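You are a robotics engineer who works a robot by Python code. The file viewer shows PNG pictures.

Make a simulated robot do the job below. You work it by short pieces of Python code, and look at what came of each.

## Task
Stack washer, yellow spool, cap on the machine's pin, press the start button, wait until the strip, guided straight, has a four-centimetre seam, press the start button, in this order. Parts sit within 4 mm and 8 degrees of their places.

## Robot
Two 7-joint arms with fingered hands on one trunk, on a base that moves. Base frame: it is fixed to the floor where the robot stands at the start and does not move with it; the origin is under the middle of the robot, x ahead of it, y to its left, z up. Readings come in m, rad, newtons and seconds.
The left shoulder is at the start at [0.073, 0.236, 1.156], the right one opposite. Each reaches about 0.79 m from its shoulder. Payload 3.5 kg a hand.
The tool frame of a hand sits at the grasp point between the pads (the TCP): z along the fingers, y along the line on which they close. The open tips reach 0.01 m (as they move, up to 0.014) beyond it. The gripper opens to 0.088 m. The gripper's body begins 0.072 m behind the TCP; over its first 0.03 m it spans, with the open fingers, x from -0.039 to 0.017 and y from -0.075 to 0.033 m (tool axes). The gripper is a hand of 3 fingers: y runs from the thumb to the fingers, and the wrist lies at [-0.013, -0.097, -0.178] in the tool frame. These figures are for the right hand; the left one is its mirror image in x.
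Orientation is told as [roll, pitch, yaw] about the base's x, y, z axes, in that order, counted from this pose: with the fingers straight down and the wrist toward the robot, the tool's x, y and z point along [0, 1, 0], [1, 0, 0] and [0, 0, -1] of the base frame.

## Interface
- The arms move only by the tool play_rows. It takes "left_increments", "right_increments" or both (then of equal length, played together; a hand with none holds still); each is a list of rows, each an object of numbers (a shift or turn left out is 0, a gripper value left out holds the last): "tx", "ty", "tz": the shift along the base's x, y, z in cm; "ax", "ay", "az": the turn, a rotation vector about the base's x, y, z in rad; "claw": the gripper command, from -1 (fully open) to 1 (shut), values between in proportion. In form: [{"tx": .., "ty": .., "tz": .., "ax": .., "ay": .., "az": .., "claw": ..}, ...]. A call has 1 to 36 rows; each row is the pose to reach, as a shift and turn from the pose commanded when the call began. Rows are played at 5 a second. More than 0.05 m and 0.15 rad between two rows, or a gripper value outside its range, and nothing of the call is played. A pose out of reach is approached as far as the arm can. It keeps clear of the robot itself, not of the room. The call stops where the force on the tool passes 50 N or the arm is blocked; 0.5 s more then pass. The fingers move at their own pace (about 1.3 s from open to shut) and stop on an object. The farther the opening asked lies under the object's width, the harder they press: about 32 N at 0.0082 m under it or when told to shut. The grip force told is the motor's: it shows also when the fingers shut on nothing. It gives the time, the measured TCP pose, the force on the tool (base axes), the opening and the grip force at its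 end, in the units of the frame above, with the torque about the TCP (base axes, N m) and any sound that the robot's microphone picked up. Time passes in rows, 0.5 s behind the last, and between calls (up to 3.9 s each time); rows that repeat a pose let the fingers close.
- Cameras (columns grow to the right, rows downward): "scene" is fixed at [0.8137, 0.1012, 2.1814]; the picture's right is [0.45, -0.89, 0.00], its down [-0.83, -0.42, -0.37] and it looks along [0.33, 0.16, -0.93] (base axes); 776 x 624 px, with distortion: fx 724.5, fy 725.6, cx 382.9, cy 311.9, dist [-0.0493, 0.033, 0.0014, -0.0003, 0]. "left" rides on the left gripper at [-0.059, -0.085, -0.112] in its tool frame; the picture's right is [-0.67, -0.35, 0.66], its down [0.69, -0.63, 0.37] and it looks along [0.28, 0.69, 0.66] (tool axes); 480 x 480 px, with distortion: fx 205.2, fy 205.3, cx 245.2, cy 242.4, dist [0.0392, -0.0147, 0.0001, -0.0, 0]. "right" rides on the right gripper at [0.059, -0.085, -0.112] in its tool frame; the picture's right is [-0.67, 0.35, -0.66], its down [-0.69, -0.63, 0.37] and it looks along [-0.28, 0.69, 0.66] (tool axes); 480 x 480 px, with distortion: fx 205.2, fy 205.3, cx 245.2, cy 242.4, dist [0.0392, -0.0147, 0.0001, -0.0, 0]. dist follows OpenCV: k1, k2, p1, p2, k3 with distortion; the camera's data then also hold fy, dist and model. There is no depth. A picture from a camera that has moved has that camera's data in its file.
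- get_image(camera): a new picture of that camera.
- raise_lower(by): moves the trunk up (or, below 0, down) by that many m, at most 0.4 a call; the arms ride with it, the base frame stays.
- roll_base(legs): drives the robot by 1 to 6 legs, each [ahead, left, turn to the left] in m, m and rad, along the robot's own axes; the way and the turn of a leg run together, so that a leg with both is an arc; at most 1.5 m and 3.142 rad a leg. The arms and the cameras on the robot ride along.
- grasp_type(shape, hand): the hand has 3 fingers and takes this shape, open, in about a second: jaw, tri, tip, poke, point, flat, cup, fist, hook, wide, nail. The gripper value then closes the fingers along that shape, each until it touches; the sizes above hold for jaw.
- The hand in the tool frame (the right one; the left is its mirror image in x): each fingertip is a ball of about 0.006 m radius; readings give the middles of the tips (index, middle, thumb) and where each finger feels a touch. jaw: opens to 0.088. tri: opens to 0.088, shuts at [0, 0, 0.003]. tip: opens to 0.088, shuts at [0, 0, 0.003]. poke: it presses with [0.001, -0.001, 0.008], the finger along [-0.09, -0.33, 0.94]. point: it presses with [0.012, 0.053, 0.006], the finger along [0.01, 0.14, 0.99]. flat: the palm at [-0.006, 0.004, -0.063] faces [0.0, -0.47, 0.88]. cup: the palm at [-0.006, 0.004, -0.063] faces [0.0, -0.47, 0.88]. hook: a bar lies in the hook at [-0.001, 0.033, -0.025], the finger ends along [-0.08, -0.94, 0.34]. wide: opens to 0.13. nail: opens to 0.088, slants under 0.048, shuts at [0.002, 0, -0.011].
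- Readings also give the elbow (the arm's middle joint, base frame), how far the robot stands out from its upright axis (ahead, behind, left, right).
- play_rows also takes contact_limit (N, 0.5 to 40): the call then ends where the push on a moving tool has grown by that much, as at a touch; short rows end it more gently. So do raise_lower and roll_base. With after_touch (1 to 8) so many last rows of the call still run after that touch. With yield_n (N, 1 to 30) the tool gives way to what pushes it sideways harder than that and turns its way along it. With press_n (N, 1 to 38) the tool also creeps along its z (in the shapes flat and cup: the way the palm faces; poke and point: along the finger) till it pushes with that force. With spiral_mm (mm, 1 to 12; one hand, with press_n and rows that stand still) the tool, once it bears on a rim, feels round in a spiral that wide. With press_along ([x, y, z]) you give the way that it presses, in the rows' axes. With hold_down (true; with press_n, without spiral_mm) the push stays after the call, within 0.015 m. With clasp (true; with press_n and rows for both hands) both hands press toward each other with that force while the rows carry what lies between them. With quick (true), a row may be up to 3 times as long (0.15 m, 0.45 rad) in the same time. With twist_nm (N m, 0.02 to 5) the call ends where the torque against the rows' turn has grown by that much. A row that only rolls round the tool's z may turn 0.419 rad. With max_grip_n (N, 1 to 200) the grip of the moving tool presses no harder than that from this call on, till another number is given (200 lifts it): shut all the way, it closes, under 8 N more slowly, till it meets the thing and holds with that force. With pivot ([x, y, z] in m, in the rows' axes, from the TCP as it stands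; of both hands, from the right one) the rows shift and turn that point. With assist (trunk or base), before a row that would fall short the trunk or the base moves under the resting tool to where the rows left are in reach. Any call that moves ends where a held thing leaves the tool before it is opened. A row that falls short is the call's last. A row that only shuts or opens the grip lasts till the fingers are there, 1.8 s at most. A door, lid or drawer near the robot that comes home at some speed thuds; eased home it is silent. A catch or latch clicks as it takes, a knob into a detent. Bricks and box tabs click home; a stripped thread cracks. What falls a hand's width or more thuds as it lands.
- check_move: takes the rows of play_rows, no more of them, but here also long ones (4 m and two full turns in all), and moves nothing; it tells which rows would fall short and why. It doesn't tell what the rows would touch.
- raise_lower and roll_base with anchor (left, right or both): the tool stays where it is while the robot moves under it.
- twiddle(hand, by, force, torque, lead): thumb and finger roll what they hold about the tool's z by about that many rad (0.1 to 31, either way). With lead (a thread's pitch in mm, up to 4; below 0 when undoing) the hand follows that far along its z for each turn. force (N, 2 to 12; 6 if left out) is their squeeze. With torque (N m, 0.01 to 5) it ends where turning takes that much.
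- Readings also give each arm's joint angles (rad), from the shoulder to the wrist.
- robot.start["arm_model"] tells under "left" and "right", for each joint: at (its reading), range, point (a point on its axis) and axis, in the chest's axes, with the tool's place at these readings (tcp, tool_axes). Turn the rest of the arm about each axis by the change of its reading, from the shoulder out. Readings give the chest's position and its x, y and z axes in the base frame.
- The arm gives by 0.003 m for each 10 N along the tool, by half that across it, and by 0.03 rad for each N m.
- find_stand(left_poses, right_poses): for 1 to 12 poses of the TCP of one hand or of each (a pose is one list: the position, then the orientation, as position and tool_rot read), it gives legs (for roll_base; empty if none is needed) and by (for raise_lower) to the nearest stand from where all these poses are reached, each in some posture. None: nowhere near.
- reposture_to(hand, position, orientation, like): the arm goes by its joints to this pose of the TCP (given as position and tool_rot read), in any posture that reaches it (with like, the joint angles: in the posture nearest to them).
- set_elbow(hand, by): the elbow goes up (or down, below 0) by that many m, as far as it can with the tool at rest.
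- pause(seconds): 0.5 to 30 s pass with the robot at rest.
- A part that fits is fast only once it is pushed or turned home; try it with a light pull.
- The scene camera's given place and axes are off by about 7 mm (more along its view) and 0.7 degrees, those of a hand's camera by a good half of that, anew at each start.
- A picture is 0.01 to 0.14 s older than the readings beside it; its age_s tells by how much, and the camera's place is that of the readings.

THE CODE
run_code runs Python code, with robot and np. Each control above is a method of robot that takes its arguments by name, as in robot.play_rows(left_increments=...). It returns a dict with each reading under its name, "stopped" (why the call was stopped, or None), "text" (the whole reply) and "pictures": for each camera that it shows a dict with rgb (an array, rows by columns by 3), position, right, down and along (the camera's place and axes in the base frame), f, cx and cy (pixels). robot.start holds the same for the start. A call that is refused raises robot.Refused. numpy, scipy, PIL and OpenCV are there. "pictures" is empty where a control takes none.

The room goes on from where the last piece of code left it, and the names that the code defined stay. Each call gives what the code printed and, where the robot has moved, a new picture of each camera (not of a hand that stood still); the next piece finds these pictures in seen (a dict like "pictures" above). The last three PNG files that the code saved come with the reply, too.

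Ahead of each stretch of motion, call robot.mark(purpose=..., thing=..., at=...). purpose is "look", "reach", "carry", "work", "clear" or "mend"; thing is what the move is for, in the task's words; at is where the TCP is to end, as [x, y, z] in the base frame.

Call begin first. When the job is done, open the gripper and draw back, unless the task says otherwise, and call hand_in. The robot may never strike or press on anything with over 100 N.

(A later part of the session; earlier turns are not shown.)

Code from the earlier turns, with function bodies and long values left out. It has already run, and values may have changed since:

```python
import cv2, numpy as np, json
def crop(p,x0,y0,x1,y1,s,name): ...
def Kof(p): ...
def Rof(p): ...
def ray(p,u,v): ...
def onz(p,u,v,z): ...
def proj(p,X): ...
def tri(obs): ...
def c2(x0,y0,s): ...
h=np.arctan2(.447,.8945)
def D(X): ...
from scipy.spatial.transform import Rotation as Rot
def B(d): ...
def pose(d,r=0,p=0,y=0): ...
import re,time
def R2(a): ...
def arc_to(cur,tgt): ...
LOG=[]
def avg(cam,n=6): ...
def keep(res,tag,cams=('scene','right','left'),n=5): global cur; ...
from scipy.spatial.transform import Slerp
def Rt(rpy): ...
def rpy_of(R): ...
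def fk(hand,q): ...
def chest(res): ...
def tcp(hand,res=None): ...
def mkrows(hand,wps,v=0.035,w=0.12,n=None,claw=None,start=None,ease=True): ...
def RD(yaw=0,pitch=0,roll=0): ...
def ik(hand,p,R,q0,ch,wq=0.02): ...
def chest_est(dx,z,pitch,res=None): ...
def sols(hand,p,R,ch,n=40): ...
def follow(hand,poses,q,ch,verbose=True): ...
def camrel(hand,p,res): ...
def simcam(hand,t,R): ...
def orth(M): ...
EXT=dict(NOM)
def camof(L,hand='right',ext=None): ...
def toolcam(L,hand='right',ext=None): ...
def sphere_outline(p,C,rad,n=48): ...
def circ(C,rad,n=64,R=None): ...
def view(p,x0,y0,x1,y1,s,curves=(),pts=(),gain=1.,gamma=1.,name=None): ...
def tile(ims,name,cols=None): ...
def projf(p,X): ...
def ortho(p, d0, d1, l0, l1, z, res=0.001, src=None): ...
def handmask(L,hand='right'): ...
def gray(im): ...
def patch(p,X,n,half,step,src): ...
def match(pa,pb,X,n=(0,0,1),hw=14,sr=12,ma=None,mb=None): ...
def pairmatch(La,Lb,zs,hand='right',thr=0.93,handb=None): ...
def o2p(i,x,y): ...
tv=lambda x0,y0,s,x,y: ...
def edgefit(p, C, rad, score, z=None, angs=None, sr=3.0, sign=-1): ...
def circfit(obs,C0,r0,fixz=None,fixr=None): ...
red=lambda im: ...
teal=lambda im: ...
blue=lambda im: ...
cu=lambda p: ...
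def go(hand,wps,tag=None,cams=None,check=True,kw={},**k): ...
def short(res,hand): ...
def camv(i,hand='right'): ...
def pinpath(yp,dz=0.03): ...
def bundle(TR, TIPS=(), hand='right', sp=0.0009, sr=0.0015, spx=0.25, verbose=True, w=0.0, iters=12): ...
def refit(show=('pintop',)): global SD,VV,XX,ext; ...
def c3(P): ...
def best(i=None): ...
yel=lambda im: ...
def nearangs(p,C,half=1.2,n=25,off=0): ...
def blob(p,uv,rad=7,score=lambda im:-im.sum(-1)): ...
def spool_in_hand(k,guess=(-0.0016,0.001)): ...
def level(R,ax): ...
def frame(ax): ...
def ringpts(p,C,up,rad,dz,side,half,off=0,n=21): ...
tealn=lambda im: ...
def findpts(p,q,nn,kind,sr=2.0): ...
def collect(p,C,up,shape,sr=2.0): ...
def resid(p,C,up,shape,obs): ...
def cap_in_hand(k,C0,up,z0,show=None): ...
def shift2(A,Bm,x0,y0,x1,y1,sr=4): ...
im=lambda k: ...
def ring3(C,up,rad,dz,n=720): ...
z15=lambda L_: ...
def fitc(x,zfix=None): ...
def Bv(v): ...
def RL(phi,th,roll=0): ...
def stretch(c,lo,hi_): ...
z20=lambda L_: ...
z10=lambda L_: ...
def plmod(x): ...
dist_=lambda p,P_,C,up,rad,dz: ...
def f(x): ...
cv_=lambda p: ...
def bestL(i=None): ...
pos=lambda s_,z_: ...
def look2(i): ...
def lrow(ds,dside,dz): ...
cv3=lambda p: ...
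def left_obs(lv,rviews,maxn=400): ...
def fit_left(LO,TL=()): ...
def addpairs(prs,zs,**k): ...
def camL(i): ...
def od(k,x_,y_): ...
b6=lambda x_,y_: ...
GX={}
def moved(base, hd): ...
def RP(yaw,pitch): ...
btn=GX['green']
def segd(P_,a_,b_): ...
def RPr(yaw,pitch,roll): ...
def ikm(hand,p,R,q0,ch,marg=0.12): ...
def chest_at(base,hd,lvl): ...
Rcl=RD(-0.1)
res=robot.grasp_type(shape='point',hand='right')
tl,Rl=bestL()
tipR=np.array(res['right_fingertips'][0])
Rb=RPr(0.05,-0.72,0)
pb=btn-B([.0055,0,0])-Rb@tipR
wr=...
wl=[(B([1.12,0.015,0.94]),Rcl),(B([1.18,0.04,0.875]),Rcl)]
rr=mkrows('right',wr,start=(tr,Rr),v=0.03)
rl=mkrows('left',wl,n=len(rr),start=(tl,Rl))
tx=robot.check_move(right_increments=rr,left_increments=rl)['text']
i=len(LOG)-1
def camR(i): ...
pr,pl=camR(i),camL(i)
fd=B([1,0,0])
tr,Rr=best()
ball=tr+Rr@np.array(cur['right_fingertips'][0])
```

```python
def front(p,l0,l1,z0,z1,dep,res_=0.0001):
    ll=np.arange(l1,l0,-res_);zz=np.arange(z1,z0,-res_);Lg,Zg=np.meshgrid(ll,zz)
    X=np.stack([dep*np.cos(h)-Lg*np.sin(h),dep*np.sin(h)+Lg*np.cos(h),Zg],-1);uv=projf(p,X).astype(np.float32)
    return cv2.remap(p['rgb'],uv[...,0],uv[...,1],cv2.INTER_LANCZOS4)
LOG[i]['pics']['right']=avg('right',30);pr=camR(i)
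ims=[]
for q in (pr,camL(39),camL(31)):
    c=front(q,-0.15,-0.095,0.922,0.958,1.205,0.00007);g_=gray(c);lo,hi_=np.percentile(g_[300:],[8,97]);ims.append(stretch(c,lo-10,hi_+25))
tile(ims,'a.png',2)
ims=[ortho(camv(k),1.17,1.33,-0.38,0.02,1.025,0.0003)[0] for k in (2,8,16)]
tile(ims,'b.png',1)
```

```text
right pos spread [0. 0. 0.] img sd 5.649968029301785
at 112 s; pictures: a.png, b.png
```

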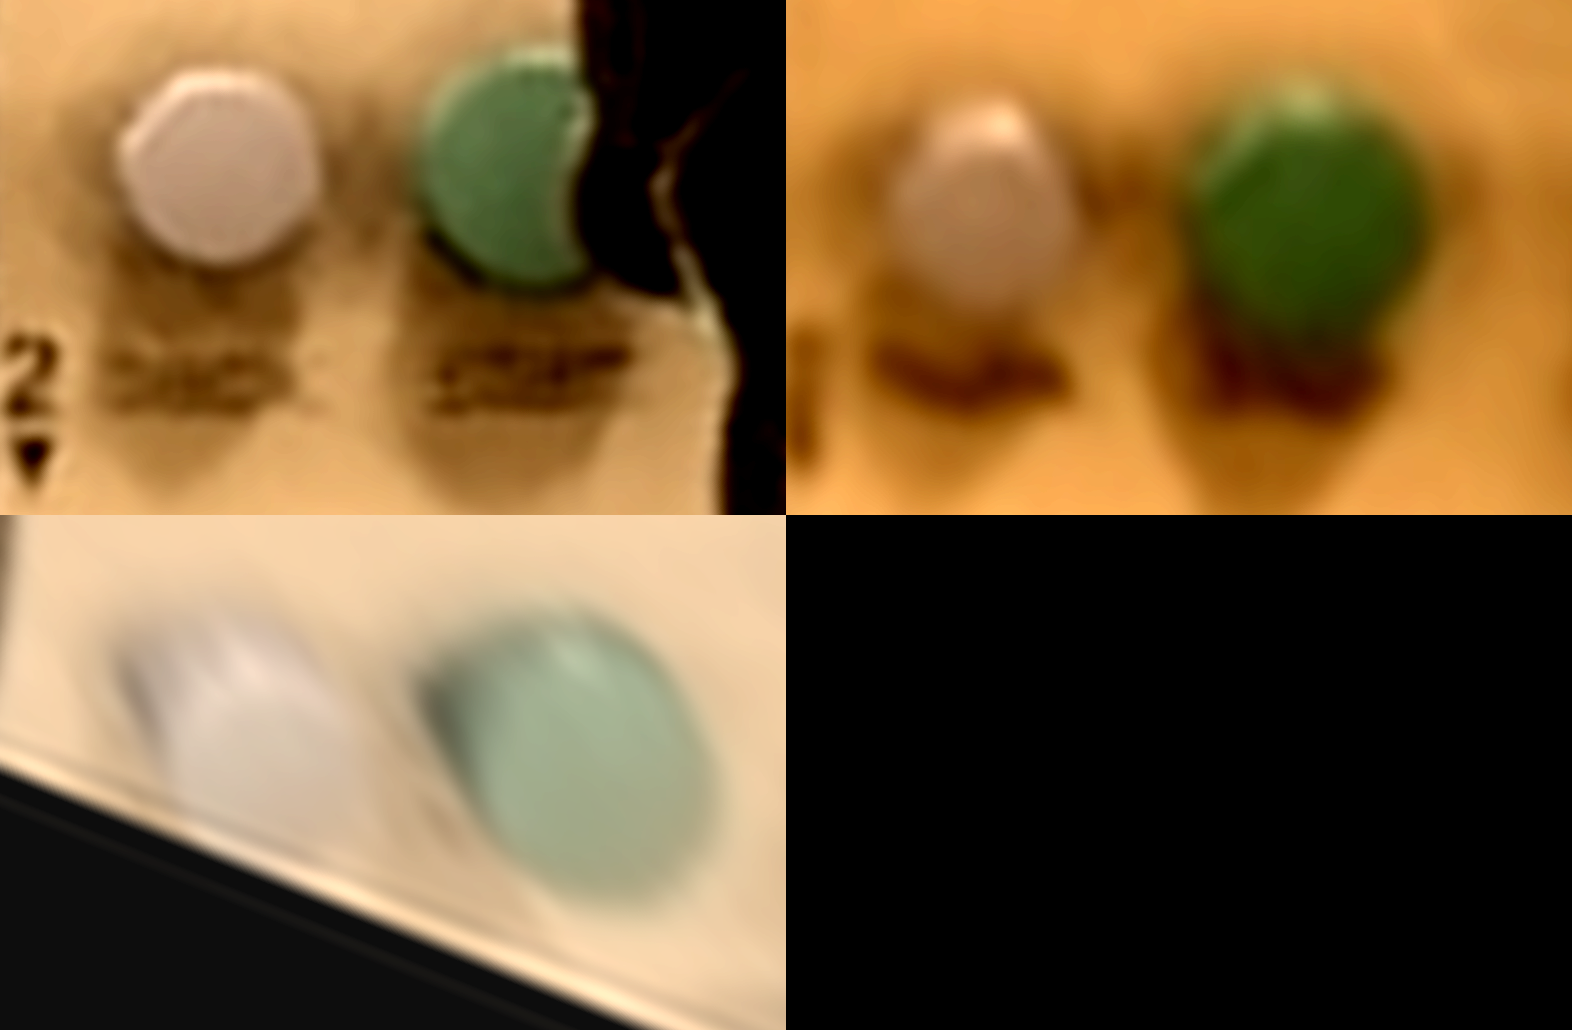

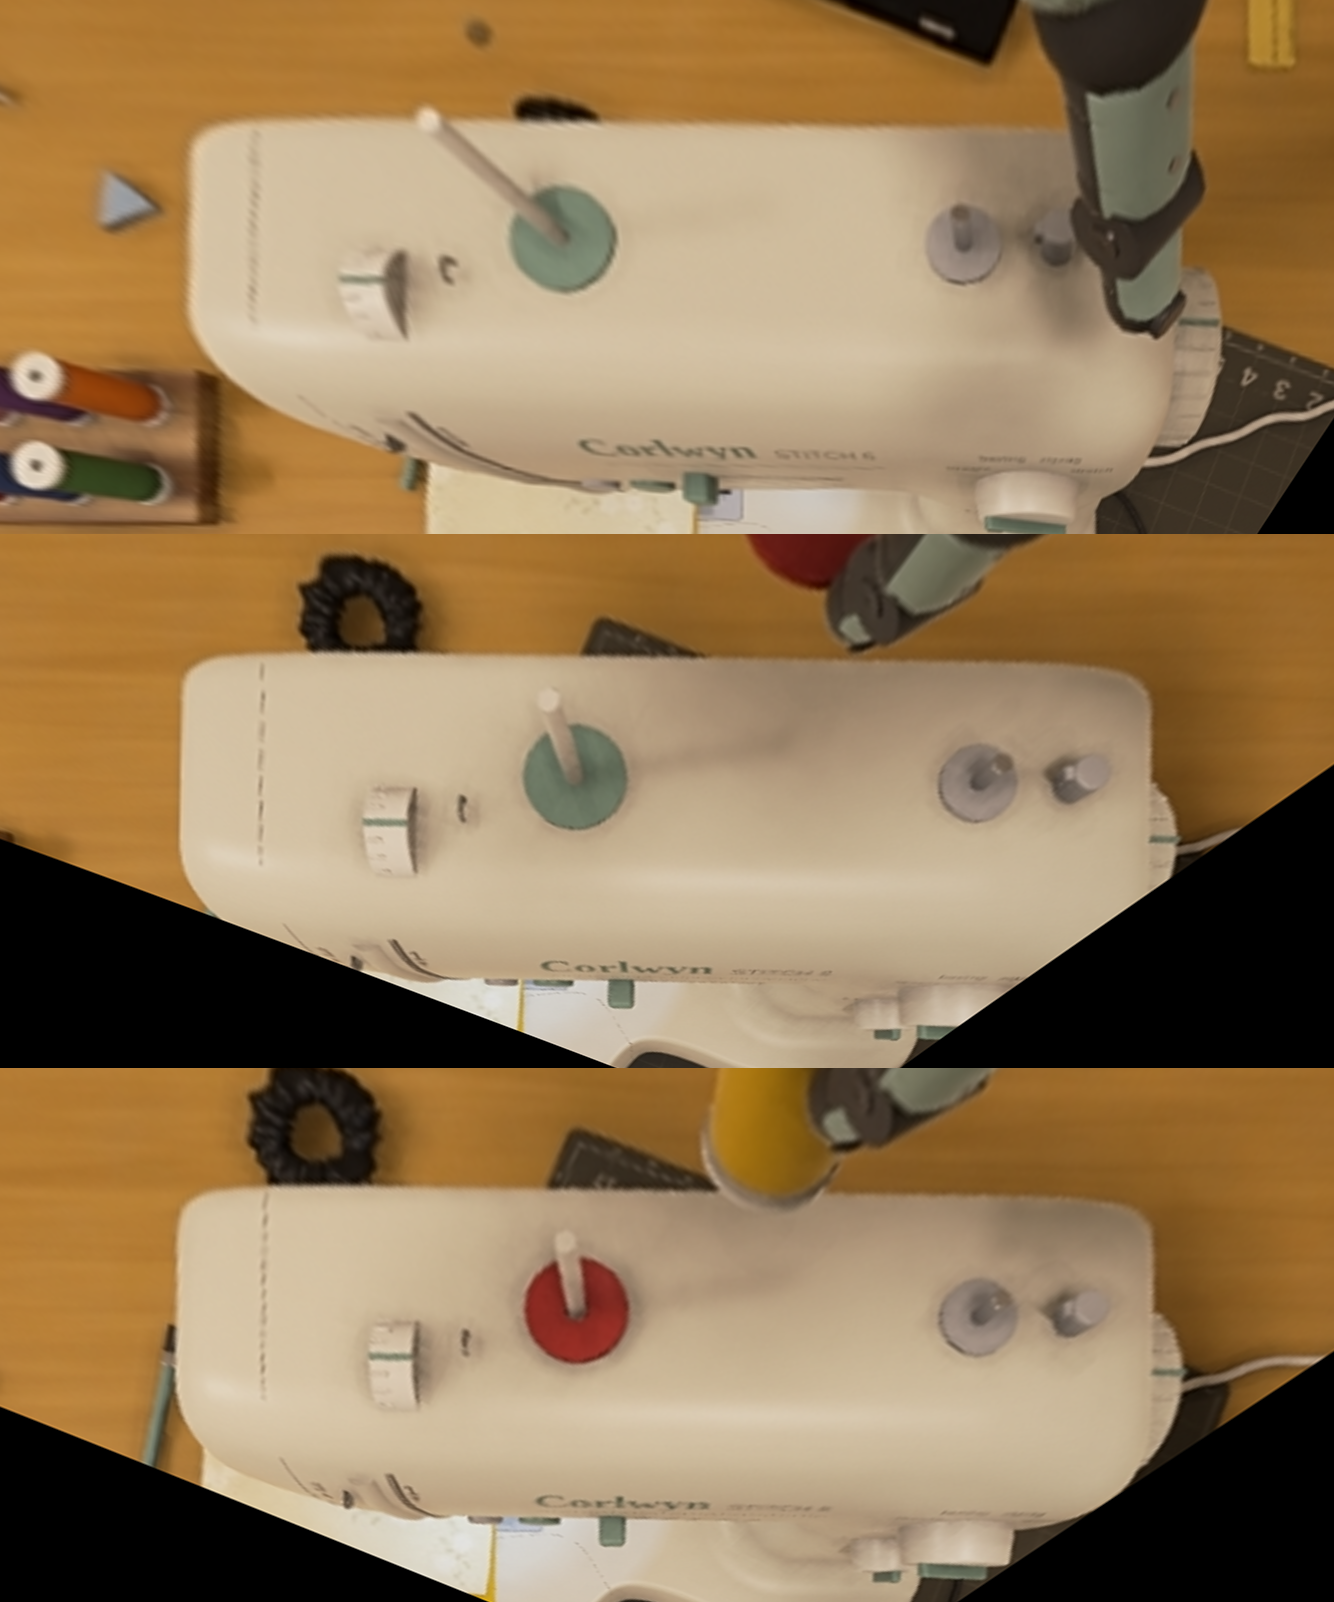

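```python
feed=B([np.cos(0.015),-np.sin(0.015),0])
tl,Rl=bestL();tr,Rr=best();Rcl=RD(-0.05)
tipR=np.array([0.0116,0.054,-0.0003]);Rb=RPr(0.05,-0.72,0)
btn=GX['green']+B([0,0,0.0005]);pb=btn-feed*.005-Rb@tipR
print(D(tr+Rr@tipR),D(btn))
rl=mkrows('left',[(B([1.199,0.036,0.85]),Rcl),(B([1.2,0.036,0.839]),Rcl)],v=0.012,start=(tl,Rl))
rr=mkrows('right',[(pb-feed*0.008,Rb)],n=len(rl),start=(tr,Rr))
robot.mark(purpose='reach',thing='strip',at=[float(v) for v in B([1.2,.036,.832])])
res=robot.play_rows(left_increments=rl,right_increments=rr,contact_limit=3);keep(res,'hover',('left','right'));short(res,'left');short(res,'right')
res=robot.play_rows(left_increments=[dict(tz=-z) for z in (0.15,0.3,0.42,0.54,0.66,0.78,0.9,1.0)],contact_limit=2.5);keep(res,'oncloth');short(res,'left')
i=len(LOG)-1;print(i)
tile([(255*(ortho(q,1.14,1.30,-0.14,0.09,0.8245,0.00025)[0]/255.)**2.5).astype(np.uint8) for q in (camL(i),camR(i))],'c.png')
pr=camR(i);tr,Rr=best();ball=tr+Rr@np.array(cur['right_fingertips'][0]);print('ball',D(ball))
view(pr,210,185,300,265,10,[projf(pr,ring3(GX['green'],fd,.0085,0)),projf(pr,ring3(GX['grey'],fd,.007,0)),sphere_outline(pr,ball,.0055)],gamma=.7,name='a.png');
```

```text
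[ 1.1597 -0.1321  0.9437] [ 1.2016 -0.1326  0.9467]
t 114.5 stopped None D [1.1999 0.0345 0.8382] rot [-0.003, 0.001, 0.409] F [0.2, -0.6, -0.2] M [-0.01, -0.01, 0.02] w 0.0192 gf 0.0
    left_fingertips: [[-0.0054, 0.0165, 0.0045], [0.0096, 0.0161, 0.0042], [-0.0001, -0.0162, 0.0022]]
    left_joint angles: [1.66, 1.323, -0.731, 1.614, 1.733, -1.669, 1.122]
    left_elbow: [0.6915, 0.5761, 0.9234]
    left joints allow a turn about the tool's z of: [1.745, -1.92]
t 114.5 stopped None D [ 1.1501 -0.1459  0.9111] rot [0.005, -0.726, 0.51] F [0.0, 0.3, 0.4] M [-0.02, 0.03, -0.01] w 0.0 gf 0.1
    right_fingertips: [[0.0118, 0.0531, 0.0003], [-0.0076, -0.0065, -0.0481], [0.0146, 0.0257, -0.0229]]
    right_joint angles: [2.693, 0.48, -1.847, 1.703, -2.862, 1.637, -1.625]
    right_elbow: [1.007, 0.0227, 1.0944]
    right joints allow a turn about the tool's z of: [1.047, -1.222]
t 116.0 stopped stopped in row 5 (left hand): the force on the tool changed by as much as was asked; the commanded pose now lies on the row's line, as far along as the tool got D [1.1995 0.0359 0.8362] rot [-0.003, 0.001, 0.409] F [-0.9, 0.7, 0.3] M [0.0, 0.01, 0.02] w 0.0207 gf 0.0
    left_fingertips: [[-0.0047, 0.0162, 0.0029], [0.0086, 0.015, 0.003], [-0.0001, -0.0162, 0.0022]]
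    left_joint angles: [1.653, 1.323, -0.731, 1.621, 1.726, -1.662, 1.124]
    left_elbow: [0.693, 0.5735, 0.9231]
    left joints allow a turn about the tool's z of: [1.745, -1.92]
    stopped in row 5 (left hand): the force on the tool changed by as much as was asked; the commanded pose now lies on the row's line, as far along as the tool got
43
ball [ 1.1891 -0.1317  0.9464]
at 116 s; pictures: scene, right, left, c.png, a.png
```

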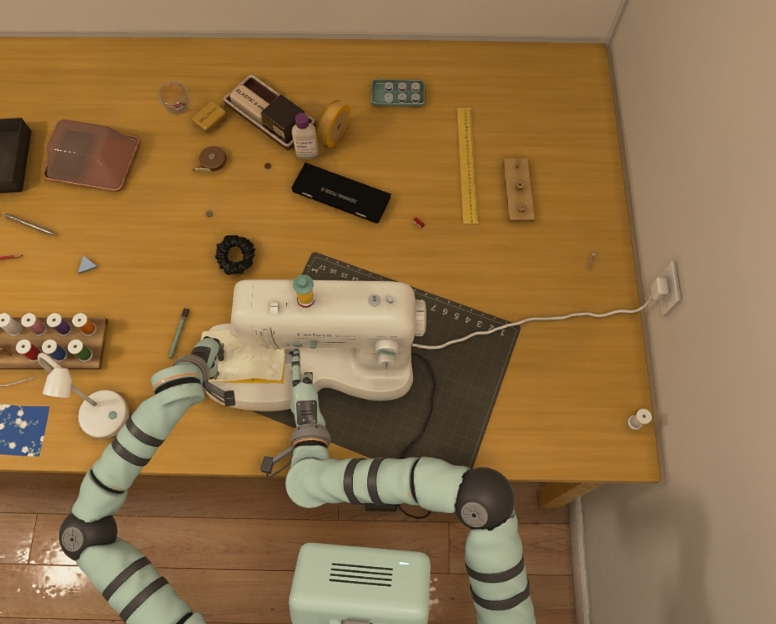

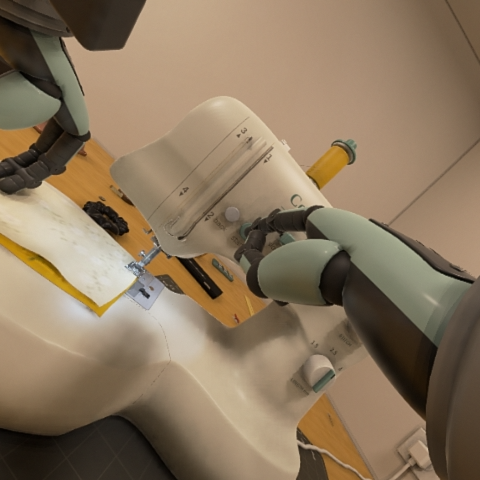

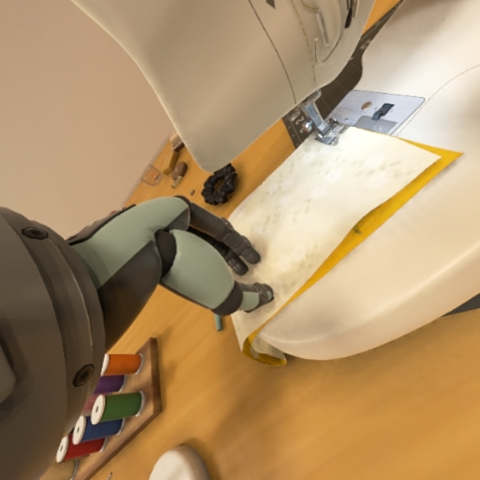

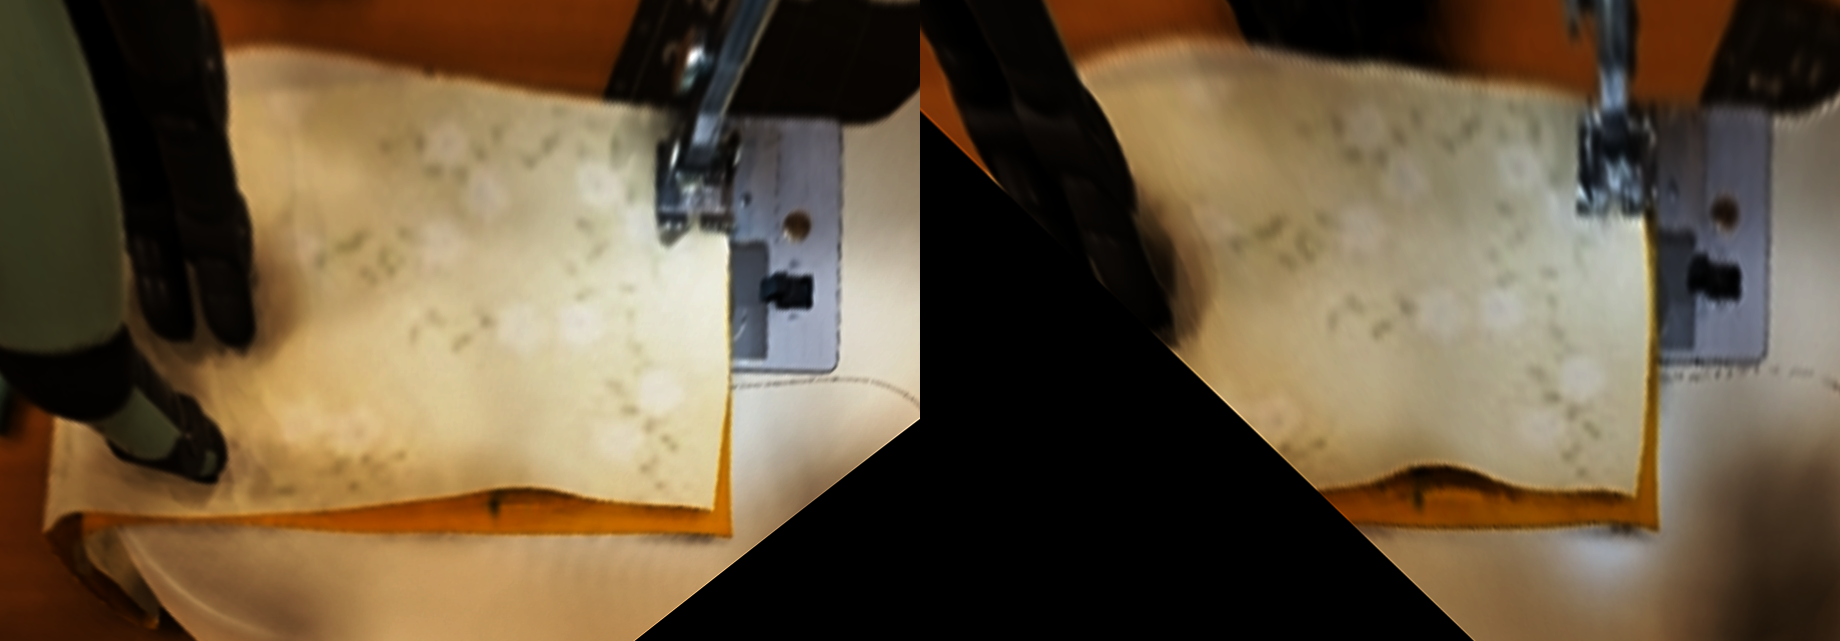

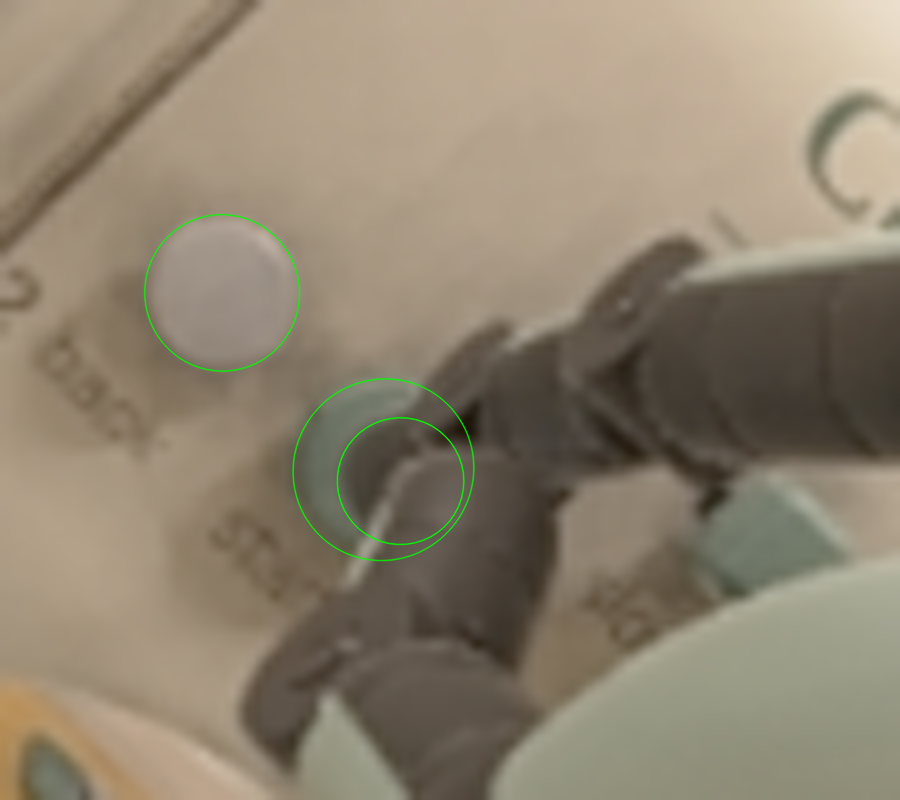

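```python
robot.mark(purpose='work',thing='strip',at=[float(v) for v in B([1.247,.036,.835])])
def frow(mm,dz=0.,side_=0.):
    d=feed*mm/10+np.cross([0,0,1.],feed)*side_/10;return dict(tx=float(d[0]),ty=float(d[1]),tz=float(dz/10))
res=robot.play_rows(left_increments=[{'tz':0.}]*5,press_n=2.5);keep(res,'pressed');short(res,'left');ia=len(LOG)-1
print(res['text'][-600:])
```

```text
t 117.2 stopped None D [1.1996 0.0356 0.8358] rot [-0.003, 0.0, 0.409] F [-0.2, 0.2, 2.2] M [0.02, -0.06, 0.01] w 0.0206 gf 0.1
    left_mean force: [0.07, 0.14, 2.47]
    left_fingertips: [[-0.0047, 0.0162, 0.0029], [0.0093, 0.0166, 0.0031], [-0.0001, -0.0162, 0.0022]]
    left_joint angles: [1.651, 1.321, -0.731, 1.621, 1.724, -1.658, 1.124]
    left_elbow: [0.693, 0.5735, 0.9231]
    left joints allow a turn about the tool's z of: [1.745, -1.92]
ght_grip_width: 0.0
right_grasp_force: 0.2
right_shape: point
right_fingertips: [[0.0118, 0.0531, 0.0003], [-0.0076, -0.0065, -0.0481], [0.0146, 0.0257, -0.0229]]
right_joint angles: [2.691, 0.48, -1.847, 1.702, -2.862, 1.635, -1.625]
right_elbow: [1.0068, 0.0254, 1.095]
left joints allow a turn about the tool's z of: [1.745, -1.92]
trunk travel left (down, up): [-0.024, 0.431]
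robot x, y, heading: [0.5568, -0.0017, 0.449]
stands out: [0.749, 0.256, 0.533, 0.292]
chest position: [0.6595, 0.0496, 0.9142]
chest axes: [[0.7942, 0.3852, -0.47], [-0.4371, 0.8994, -0.0014], [0.4222, 0.2065, 0.8827]]
at 117 s; pictures: scene
```

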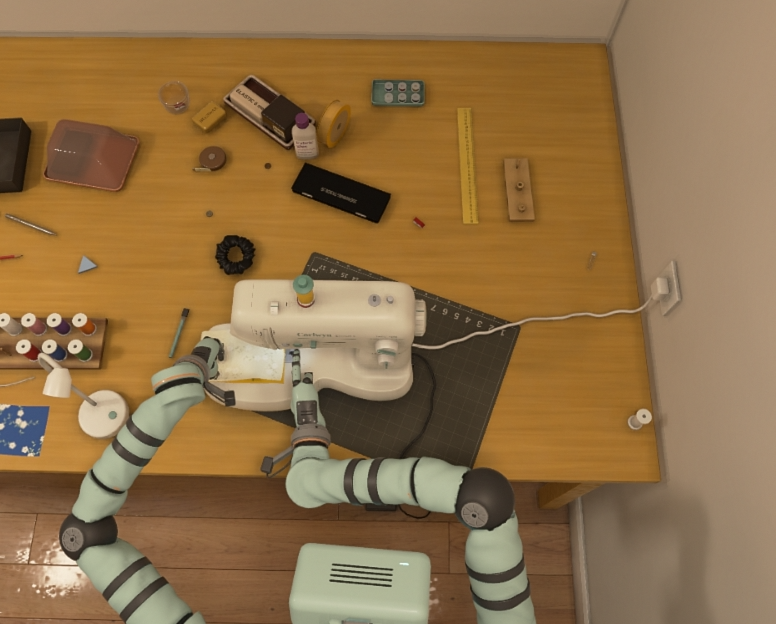

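```python
RES=0.0004;D0,D1,LA,LB=1.15,1.275,-0.135,0.02
dd_=np.arange(D1,D0,-RES);ll_=np.arange(LB,LA,-RES);Lg_,Dg_=np.meshgrid(ll_,dd_)
XG=np.stack([Dg_*np.cos(h)-Lg_*np.sin(h),Dg_*np.sin(h)+Lg_*np.cos(h),0*Dg_+0.8238],-1)[::4,::4]
rowof=lambda d:int(round((D1-d)/RES));colof=lambda l:int(round((LB-l)/RES))
gy,gx=np.mgrid[0:len(dd_),0:len(ll_)].astype(np.float32)/4
def camq(hand,pic,res):
    t,R=tcp(hand,res);ct,cRr=EXT[hand];M=cRr@R.T;p=dict(pic);p.update(position=t+R@ct,right=M[0],down=M[1],along=M[2]);return p
def orth2(p):
    uv=cv2.remap(projf(p,XG).astype(np.float32),gx,gy,cv2.INTER_LINEAR,borderMode=cv2.BORDER_REPLICATE)
    return cv2.remap(p['rgb'],uv[...,0],uv[...,1],cv2.INTER_LINEAR)
PB=(rowof(1.252),rowof(1.203),colof(-0.102),colof(-0.126))
REF={}
def peak(c):
    _,mx,_,(i_,j_)=cv2.minMaxLoc(c);sub=lambda a,b,c_:0.5*(a-c_)/(a-2*b+c_-1e-9)
    di=sub(c[j_,i_-1],mx,c[j_,i_+1]) if 0<i_<c.shape[1]-1 else 0;dj=sub(c[j_-1,i_],mx,c[j_+1,i_]) if 0<j_<c.shape[0]-1 else 0
    return i_+di,j_+dj,mx
def measure(hand,p):
    o=orth2(p);g_=cv2.GaussianBlur(gray(o),(0,0),1.2)
    if hand not in REF: REF[hand]=g_[PB[0]:PB[1],PB[2]:PB[3]].copy()
    m_=16;i_,j_,q_=peak(cv2.matchTemplate(g_[PB[0]-m_:PB[1]+m_,PB[2]-m_:PB[3]+m_],REF[hand],cv2.TM_CCOEFF_NORMED));oi,oj=i_-m_,j_-m_
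    if q_<0.6: oi=oj=0.
    f_=cv2.GaussianBlur(o.astype(np.float32),(0,0),1.0);Y=(f_[...,0]-f_[...,2])/(f_[...,0]+f_[...,2]+20);Y[:rowof(1.243)]=0;Y[f_[...,0]<60]=0
    thr=0.42;Mk=Y>thr;has=Mk.sum(0)>=3;last=Y.shape[0]-1-Mk[::-1].argmax(0);has&=last<Y.shape[0]-2;cs=np.where(has)[0]
    out=dict(q=q_,off=(oi*RES*1e3,oj*RES*1e3),img=o,ok=False)
    if len(cs)<20: return out
    y0,y1=Y[last[cs],cs],Y[last[cs]+1,cs];fr=D1-(last[cs]+(y0-thr)/(y0-y1)-oj)*RES;lf=LB-(cs-oi)*RES
    edge=lf.min();near=(lf>edge+0.003)&(lf<edge+0.014);far=(lf>edge+0.003)&(lf<edge+0.085)
    if near.sum()<5: return out
    pf=np.polyfit(lf[far],fr[far],1);front=np.median(fr[near])
    rs=np.arange(int((D1-front-0.024)/RES+oj),int((D1-front-0.002)/RES+oj));rs=rs[Mk[rs].any(1)];lc=Y.shape[1]-1-Mk[rs,::-1].argmax(1);lc=np.minimum(lc,Y.shape[1]-2)
    y0,y1=Y[rs,lc],Y[rs,lc+1];rl_=LB-(lc+(y0-thr)/(y0-y1+1e-6)-oi)*RES;pr_=np.polyfit(D1-rs*RES,rl_,1) if len(rs)>8 else [np.nan,np.nan]
    at=lambda l:float(np.median(fr[np.abs(lf-l)<0.005]))*1e3 if (np.abs(lf-l)<0.005).sum()>3 else np.nan
    out.update(ok=True,front=front*1e3,side=float(np.median(rl_[-15:]))*1e3,ang=np.degrees(pf[0]),ang2=-np.degrees(pr_[0]),f40=at(-0.04),f0=at(0.0))
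    return out
def show(m): return {k:(np.round(v,2).tolist() if k!='ok' else v) for k,v in m.items() if k!='img'}
REF.clear()
for k in (ia,43,ia,41):
    for hd_ in ('right','left'):
        t0=time.time();m=measure(hd_,camq(hd_,LOG[k]['pics'][hd_],LOG[k]['res']));print(k,hd_,show(m),round(time.time()-t0,3))
res=robot.play_rows(left_increments=[frow(1),frow(2),frow(3),frow(3)]);keep(res,'lead');short(res,'left')
ims=[]
for hd_ in ('right','left'):
    for k in (ia,-1):
        m=measure(hd_,camq(hd_,LOG[k]['pics'][hd_],LOG[k]['res']));ims.append(cv2.resize((255*(m['img']/255.)**2).astype(np.uint8),None,fx=2,fy=2))
    print(hd_,show(m))
    print(' single',show(measure(hd_,camq(hd_,robot.get_image(camera=hd_)['pictures'][hd_],res))))
tile(ims,'a.png',2)
```

```text
44 right {'q': 1.0, 'off': [0.0, 0.0], 'ok': True, 'front': 1170.68, 'side': -93.84, 'ang': 0.63, 'ang2': -1.59, 'f40': 1169.4, 'f0': nan} 0.014
44 left {'q': 1.0, 'off': [0.009999999776482582, 0.0], 'ok': True, 'front': 1167.38, 'side': -91.89, 'ang': 0.18, 'ang2': -1.74, 'f40': 1167.38, 'f0': 1167.69} 0.009
43 right {'q': 0.99, 'off': [0.15000000596046448, 0.05000000074505806], 'ok': True, 'front': 1170.59, 'side': -93.91, 'ang': 0.79, 'ang2': -1.39, 'f40': 1169.4, 'f0': nan} 0.008
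43 left {'q': 1.0, 'off': [0.49000000953674316, -0.07000000029802322], 'ok': True, 'front': 1167.23, 'side': -91.87, 'ang': 0.17, 'ang2': -1.9, 'f40': 1167.29, 'f0': 1167.57} 0.008
44 right {'q': 1.0, 'off': [0.0, 0.0], 'ok': True, 'front': 1170.68, 'side': -93.84, 'ang': 0.63, 'ang2': -1.59, 'f40': 1169.4, 'f0': nan} 0.008
44 left {'q': 1.0, 'off': [0.009999999776482582, 0.0], 'ok': True, 'front': 1167.38, 'side': -91.89, 'ang': 0.18, 'ang2': -1.74, 'f40': 1167.38, 'f0': 1167.69} 0.008
41 right {'q': 0.99, 'off': [-1.659999966621399, 0.1899999976158142], 'ok': True, 'front': 1171.56, 'side': -93.38, 'ang': -0.69, 'ang2': -1.32, 'f40': 1169.62, 'f0': 1169.94} 0.008
41 left {'q': 0.99, 'off': [1.0800000429153442, 1.2999999523162842], 'ok': True, 'front': 1168.05, 'side': -91.75, 'ang': 0.39, 'ang2': -2.55, 'f40': 1168.16, 'f0': 1168.49} 0.008
t 118.5 stopped None D [1.2024 0.0344 0.8359] rot [-0.004, 0.002, 0.41] F [0.0, 0.1, 4.2] M [0.01, -0.03, 0.03] w 0.0189 gf 0.0
    left_fingertips: [[-0.0045, 0.0153, 0.0038], [0.0093, 0.0166, 0.0031], [0.0002, -0.017, 0.0029]]
    left_joint angles: [1.655, 1.316, -0.731, 1.609, 1.721, -1.66, 1.117]
    left_elbow: [0.6934, 0.5733, 0.9184]
    left joints allow a turn about the tool's z of: [1.745, -1.92]
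right {'q': 0.99, 'off': [0.18000000715255737, 0.05999999865889549], 'ok': True, 'front': 1170.95, 'side': -93.74, 'ang': 0.74, 'ang2': -1.48, 'f40': 1169.41, 'f0': nan}
 single {'q': 0.99, 'off': [0.18000000715255737, 0.05999999865889549], 'ok': True, 'front': 1170.94, 'side': -93.72, 'ang': 0.73, 'ang2': -1.46, 'f40': 1169.41, 'f0': nan}
left {'q': 1.0, 'off': [2.059999942779541, -1.0], 'ok': True, 'front': 1167.5, 'side': -91.78, 'ang': -0.1, 'ang2': -1.86, 'f40': 1167.28, 'f0': 1167.54}
 single {'q': 1.0, 'off': [2.059999942779541, -1.0], 'ok': True, 'front': 1167.5, 'side': -91.78, 'ang': -0.1, 'ang2': -1.86, 'f40': 1167.28, 'f0': 1167.55}
at 118 s; pictures: scene, a.png
```

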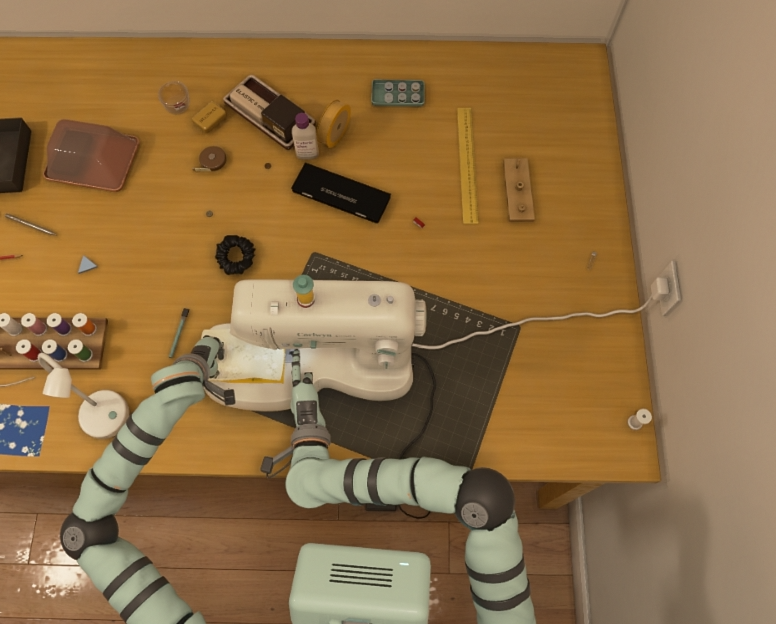

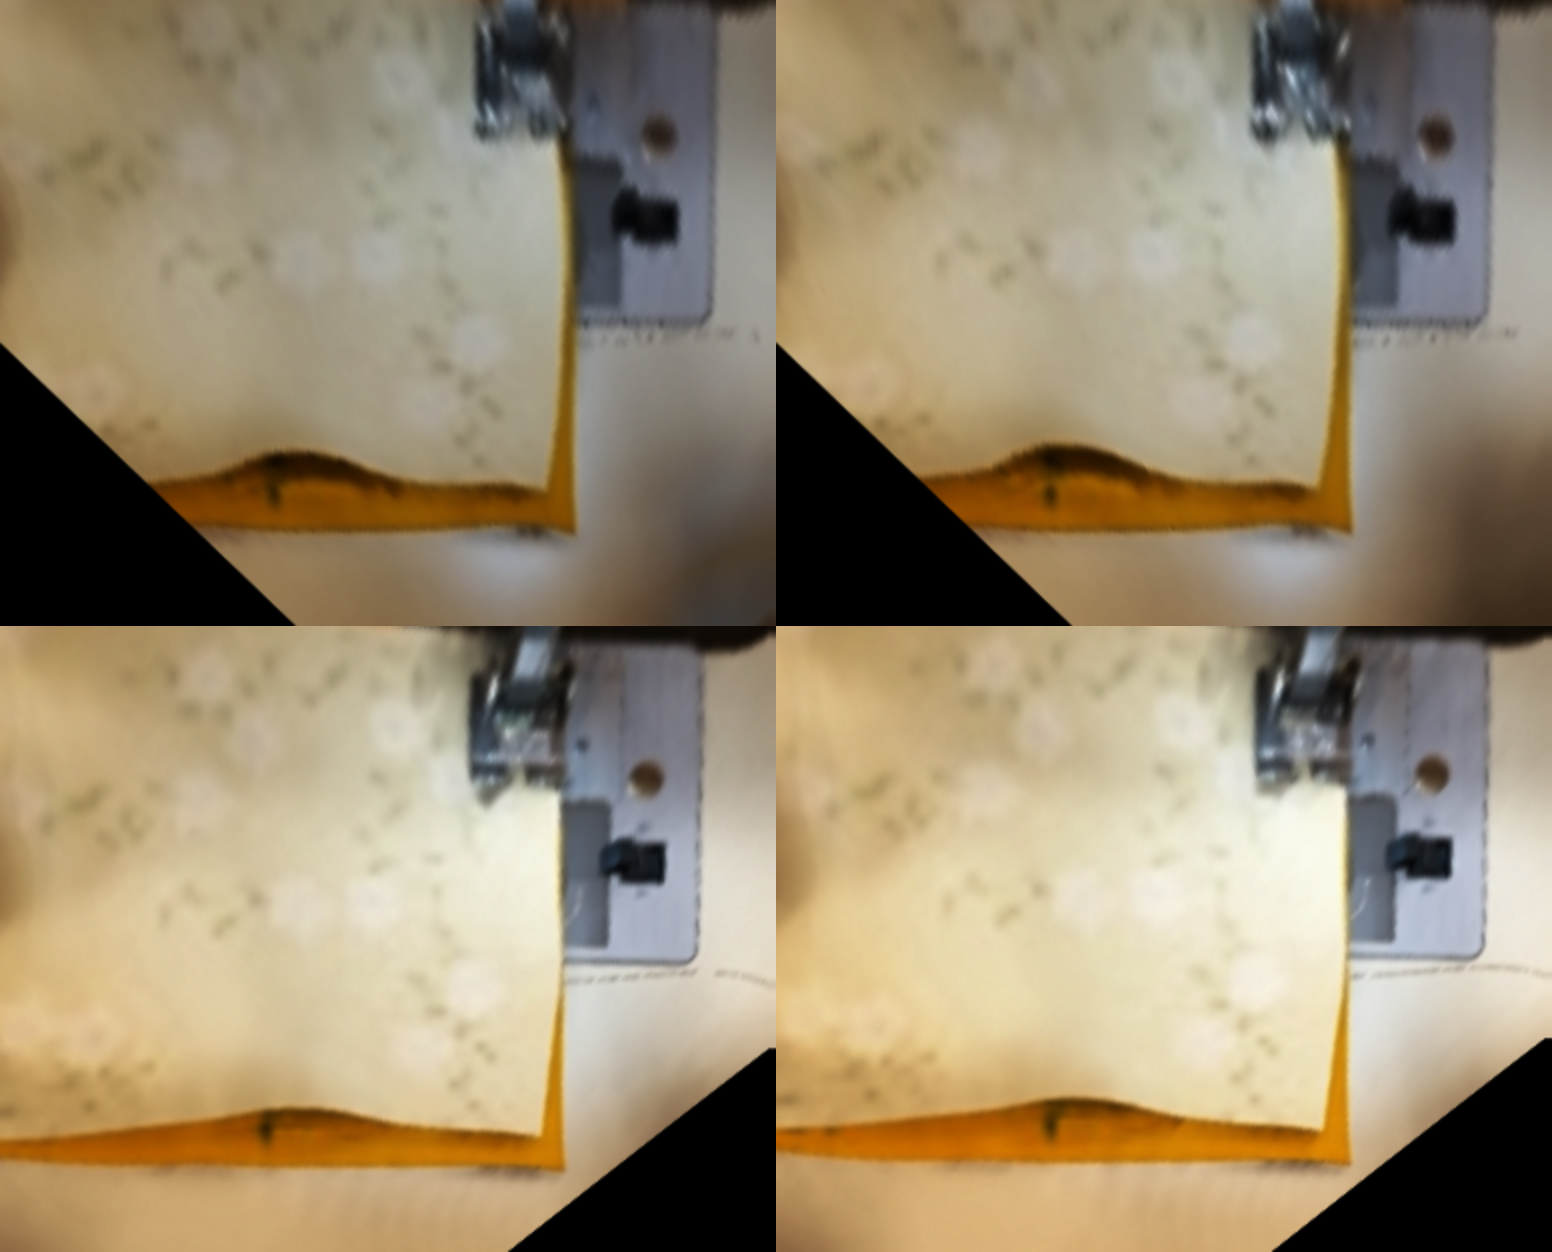

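```python
ib=len(LOG)-1;LOG[ib]['pics']['left']=avg('left',12);LOG[ib]['pics']['right']=avg('right',8)
def regcam(hand,k):
    p=camq(hand,LOG[k]['pics'][hand],LOG[k]['res']);m=measure(hand,p);p['position']=p['position']-B([-m['off'][1]/1e3,-m['off'][0]/1e3,0]);return p
O=[ortho(regcam('left',k),1.14,1.30,-0.13,0.095,0.8245,0.00025)[0] for k in (41,ia,ib)]
tile([(255*(o/255.)**2.2).astype(np.uint8) for o in O[1:]],'a.png',2)
def track(A,Bm,d,l,hw=36,sr=24):
    r_,c_=int((1.30-d)/.00025),int((0.095-l)/.00025);hp=lambda o:(lambda g_:cv2.GaussianBlur(g_,(0,0),2)-cv2.GaussianBlur(g_,(0,0),14))(o[...,2].astype(np.float32))
    i_,j_,q_=peak(cv2.matchTemplate(hp(Bm)[r_-hw-sr:r_+hw+sr,c_-hw-sr:c_+hw+sr],hp(A)[r_-hw:r_+hw,c_-hw:c_+hw],cv2.TM_CCOEFF_NORMED));return round(-(j_-sr)*.25,2),round(-(i_-sr)*.25,2),round(float(q_),2)
for d,l in ((1.237,0.0),(1.186,0.008),(1.219,-0.022),(1.262,-0.035),(1.19,-0.07),(1.228,-0.062),(1.22,-0.11)):
    print((d,l),'top pattern moved (depth,left,q)',track(O[1],O[2],d,l))
for l in (0.06,0.05,0.04,0.03,0.02,0.0,-0.03,-0.06,-0.085):
    row=[]
    for o in O:
        c_=int((0.095-l)/.00025);f_=o[460:600,c_-4:c_+5].astype(float).mean(1);Y=(f_[:,0]-f_[:,2])/(f_[:,0]+f_[:,2]+20);k_=np.where(Y>0.42)[0]
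        row.append((round(1300-(460+k_.max())*.25,1),round(1300-(460+k_.min())*.25,1)) if len(k_) else None)
    print(l,'lower edge, top edge',row)
tile([view(LOG[k]['pics']['left'],215,230,335,380,6,gamma=1.3) for k in (ia,ib)],'b.png')
```

```text
left pos spread [0. 0. 0.] img sd 6.064519442606132
right pos spread [0. 0. 0.] img sd 8.08369914737567
(1.237, 0.0) top pattern moved (depth,left,q) (np.float32(1.51), np.float32(0.1), 0.97)
(1.186, 0.008) top pattern moved (depth,left,q) (np.float32(1.37), np.float32(0.71), 0.99)
(1.219, -0.022) top pattern moved (depth,left,q) (np.float32(1.09), np.float32(0.59), 0.98)
(1.262, -0.035) top pattern moved (depth,left,q) (np.float32(1.17), np.float32(-0.22), 0.98)
(1.19, -0.07) top pattern moved (depth,left,q) (np.float32(0.31), np.float32(0.82), 0.99)
(1.228, -0.062) top pattern moved (depth,left,q) (np.float32(0.33), np.float32(0.38), 0.97)
(1.22, -0.11) top pattern moved (depth,left,q) (np.float32(0.03), np.float32(-0.02), 0.99)
0.06 lower edge, top edge [(np.float64(1169.2), np.float64(1171.2)), (np.float64(1150.2), np.float64(1171.2)), (np.float64(1150.2), np.float64(1173.5))]
0.05 lower edge, top edge [None, (np.float64(1170.2), np.float64(1170.5)), (np.float64(1172.0), np.float64(1172.5))]
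0.04 lower edge, top edge [None, None, None]
0.03 lower edge, top edge [(np.float64(1170.8), np.float64(1171.5)), (np.float64(1169.8), np.float64(1170.8)), (np.float64(1170.8), np.float64(1172.5))]
0.02 lower edge, top edge [(np.float64(1169.5), np.float64(1172.2)), (np.float64(1168.8), np.float64(1171.5)), (np.float64(1169.0), np.float64(1173.0))]
0.0 lower edge, top edge [(np.float64(1168.2), np.float64(1173.8)), (np.float64(1167.5), np.float64(1173.0)), (np.float64(1167.2), np.float64(1174.5))]
-0.03 lower edge, top edge [(np.float64(1168.0), np.float64(1177.0)), (np.float64(1167.2), np.float64(1177.0)), (np.float64(1167.0), np.float64(1178.2))]
-0.06 lower edge, top edge [(np.float64(1167.8), np.float64(1174.8)), (np.float64(1167.2), np.float64(1174.5)), (np.float64(1167.2), np.float64(1174.8))]
-0.085 lower edge, top edge [(np.float64(1167.5), np.float64(1172.5)), (np.float64(1167.0), np.float64(1172.5)), (np.float64(1167.2), np.float64(1172.5))]
at 118 s; pictures: a.png, b.png
```

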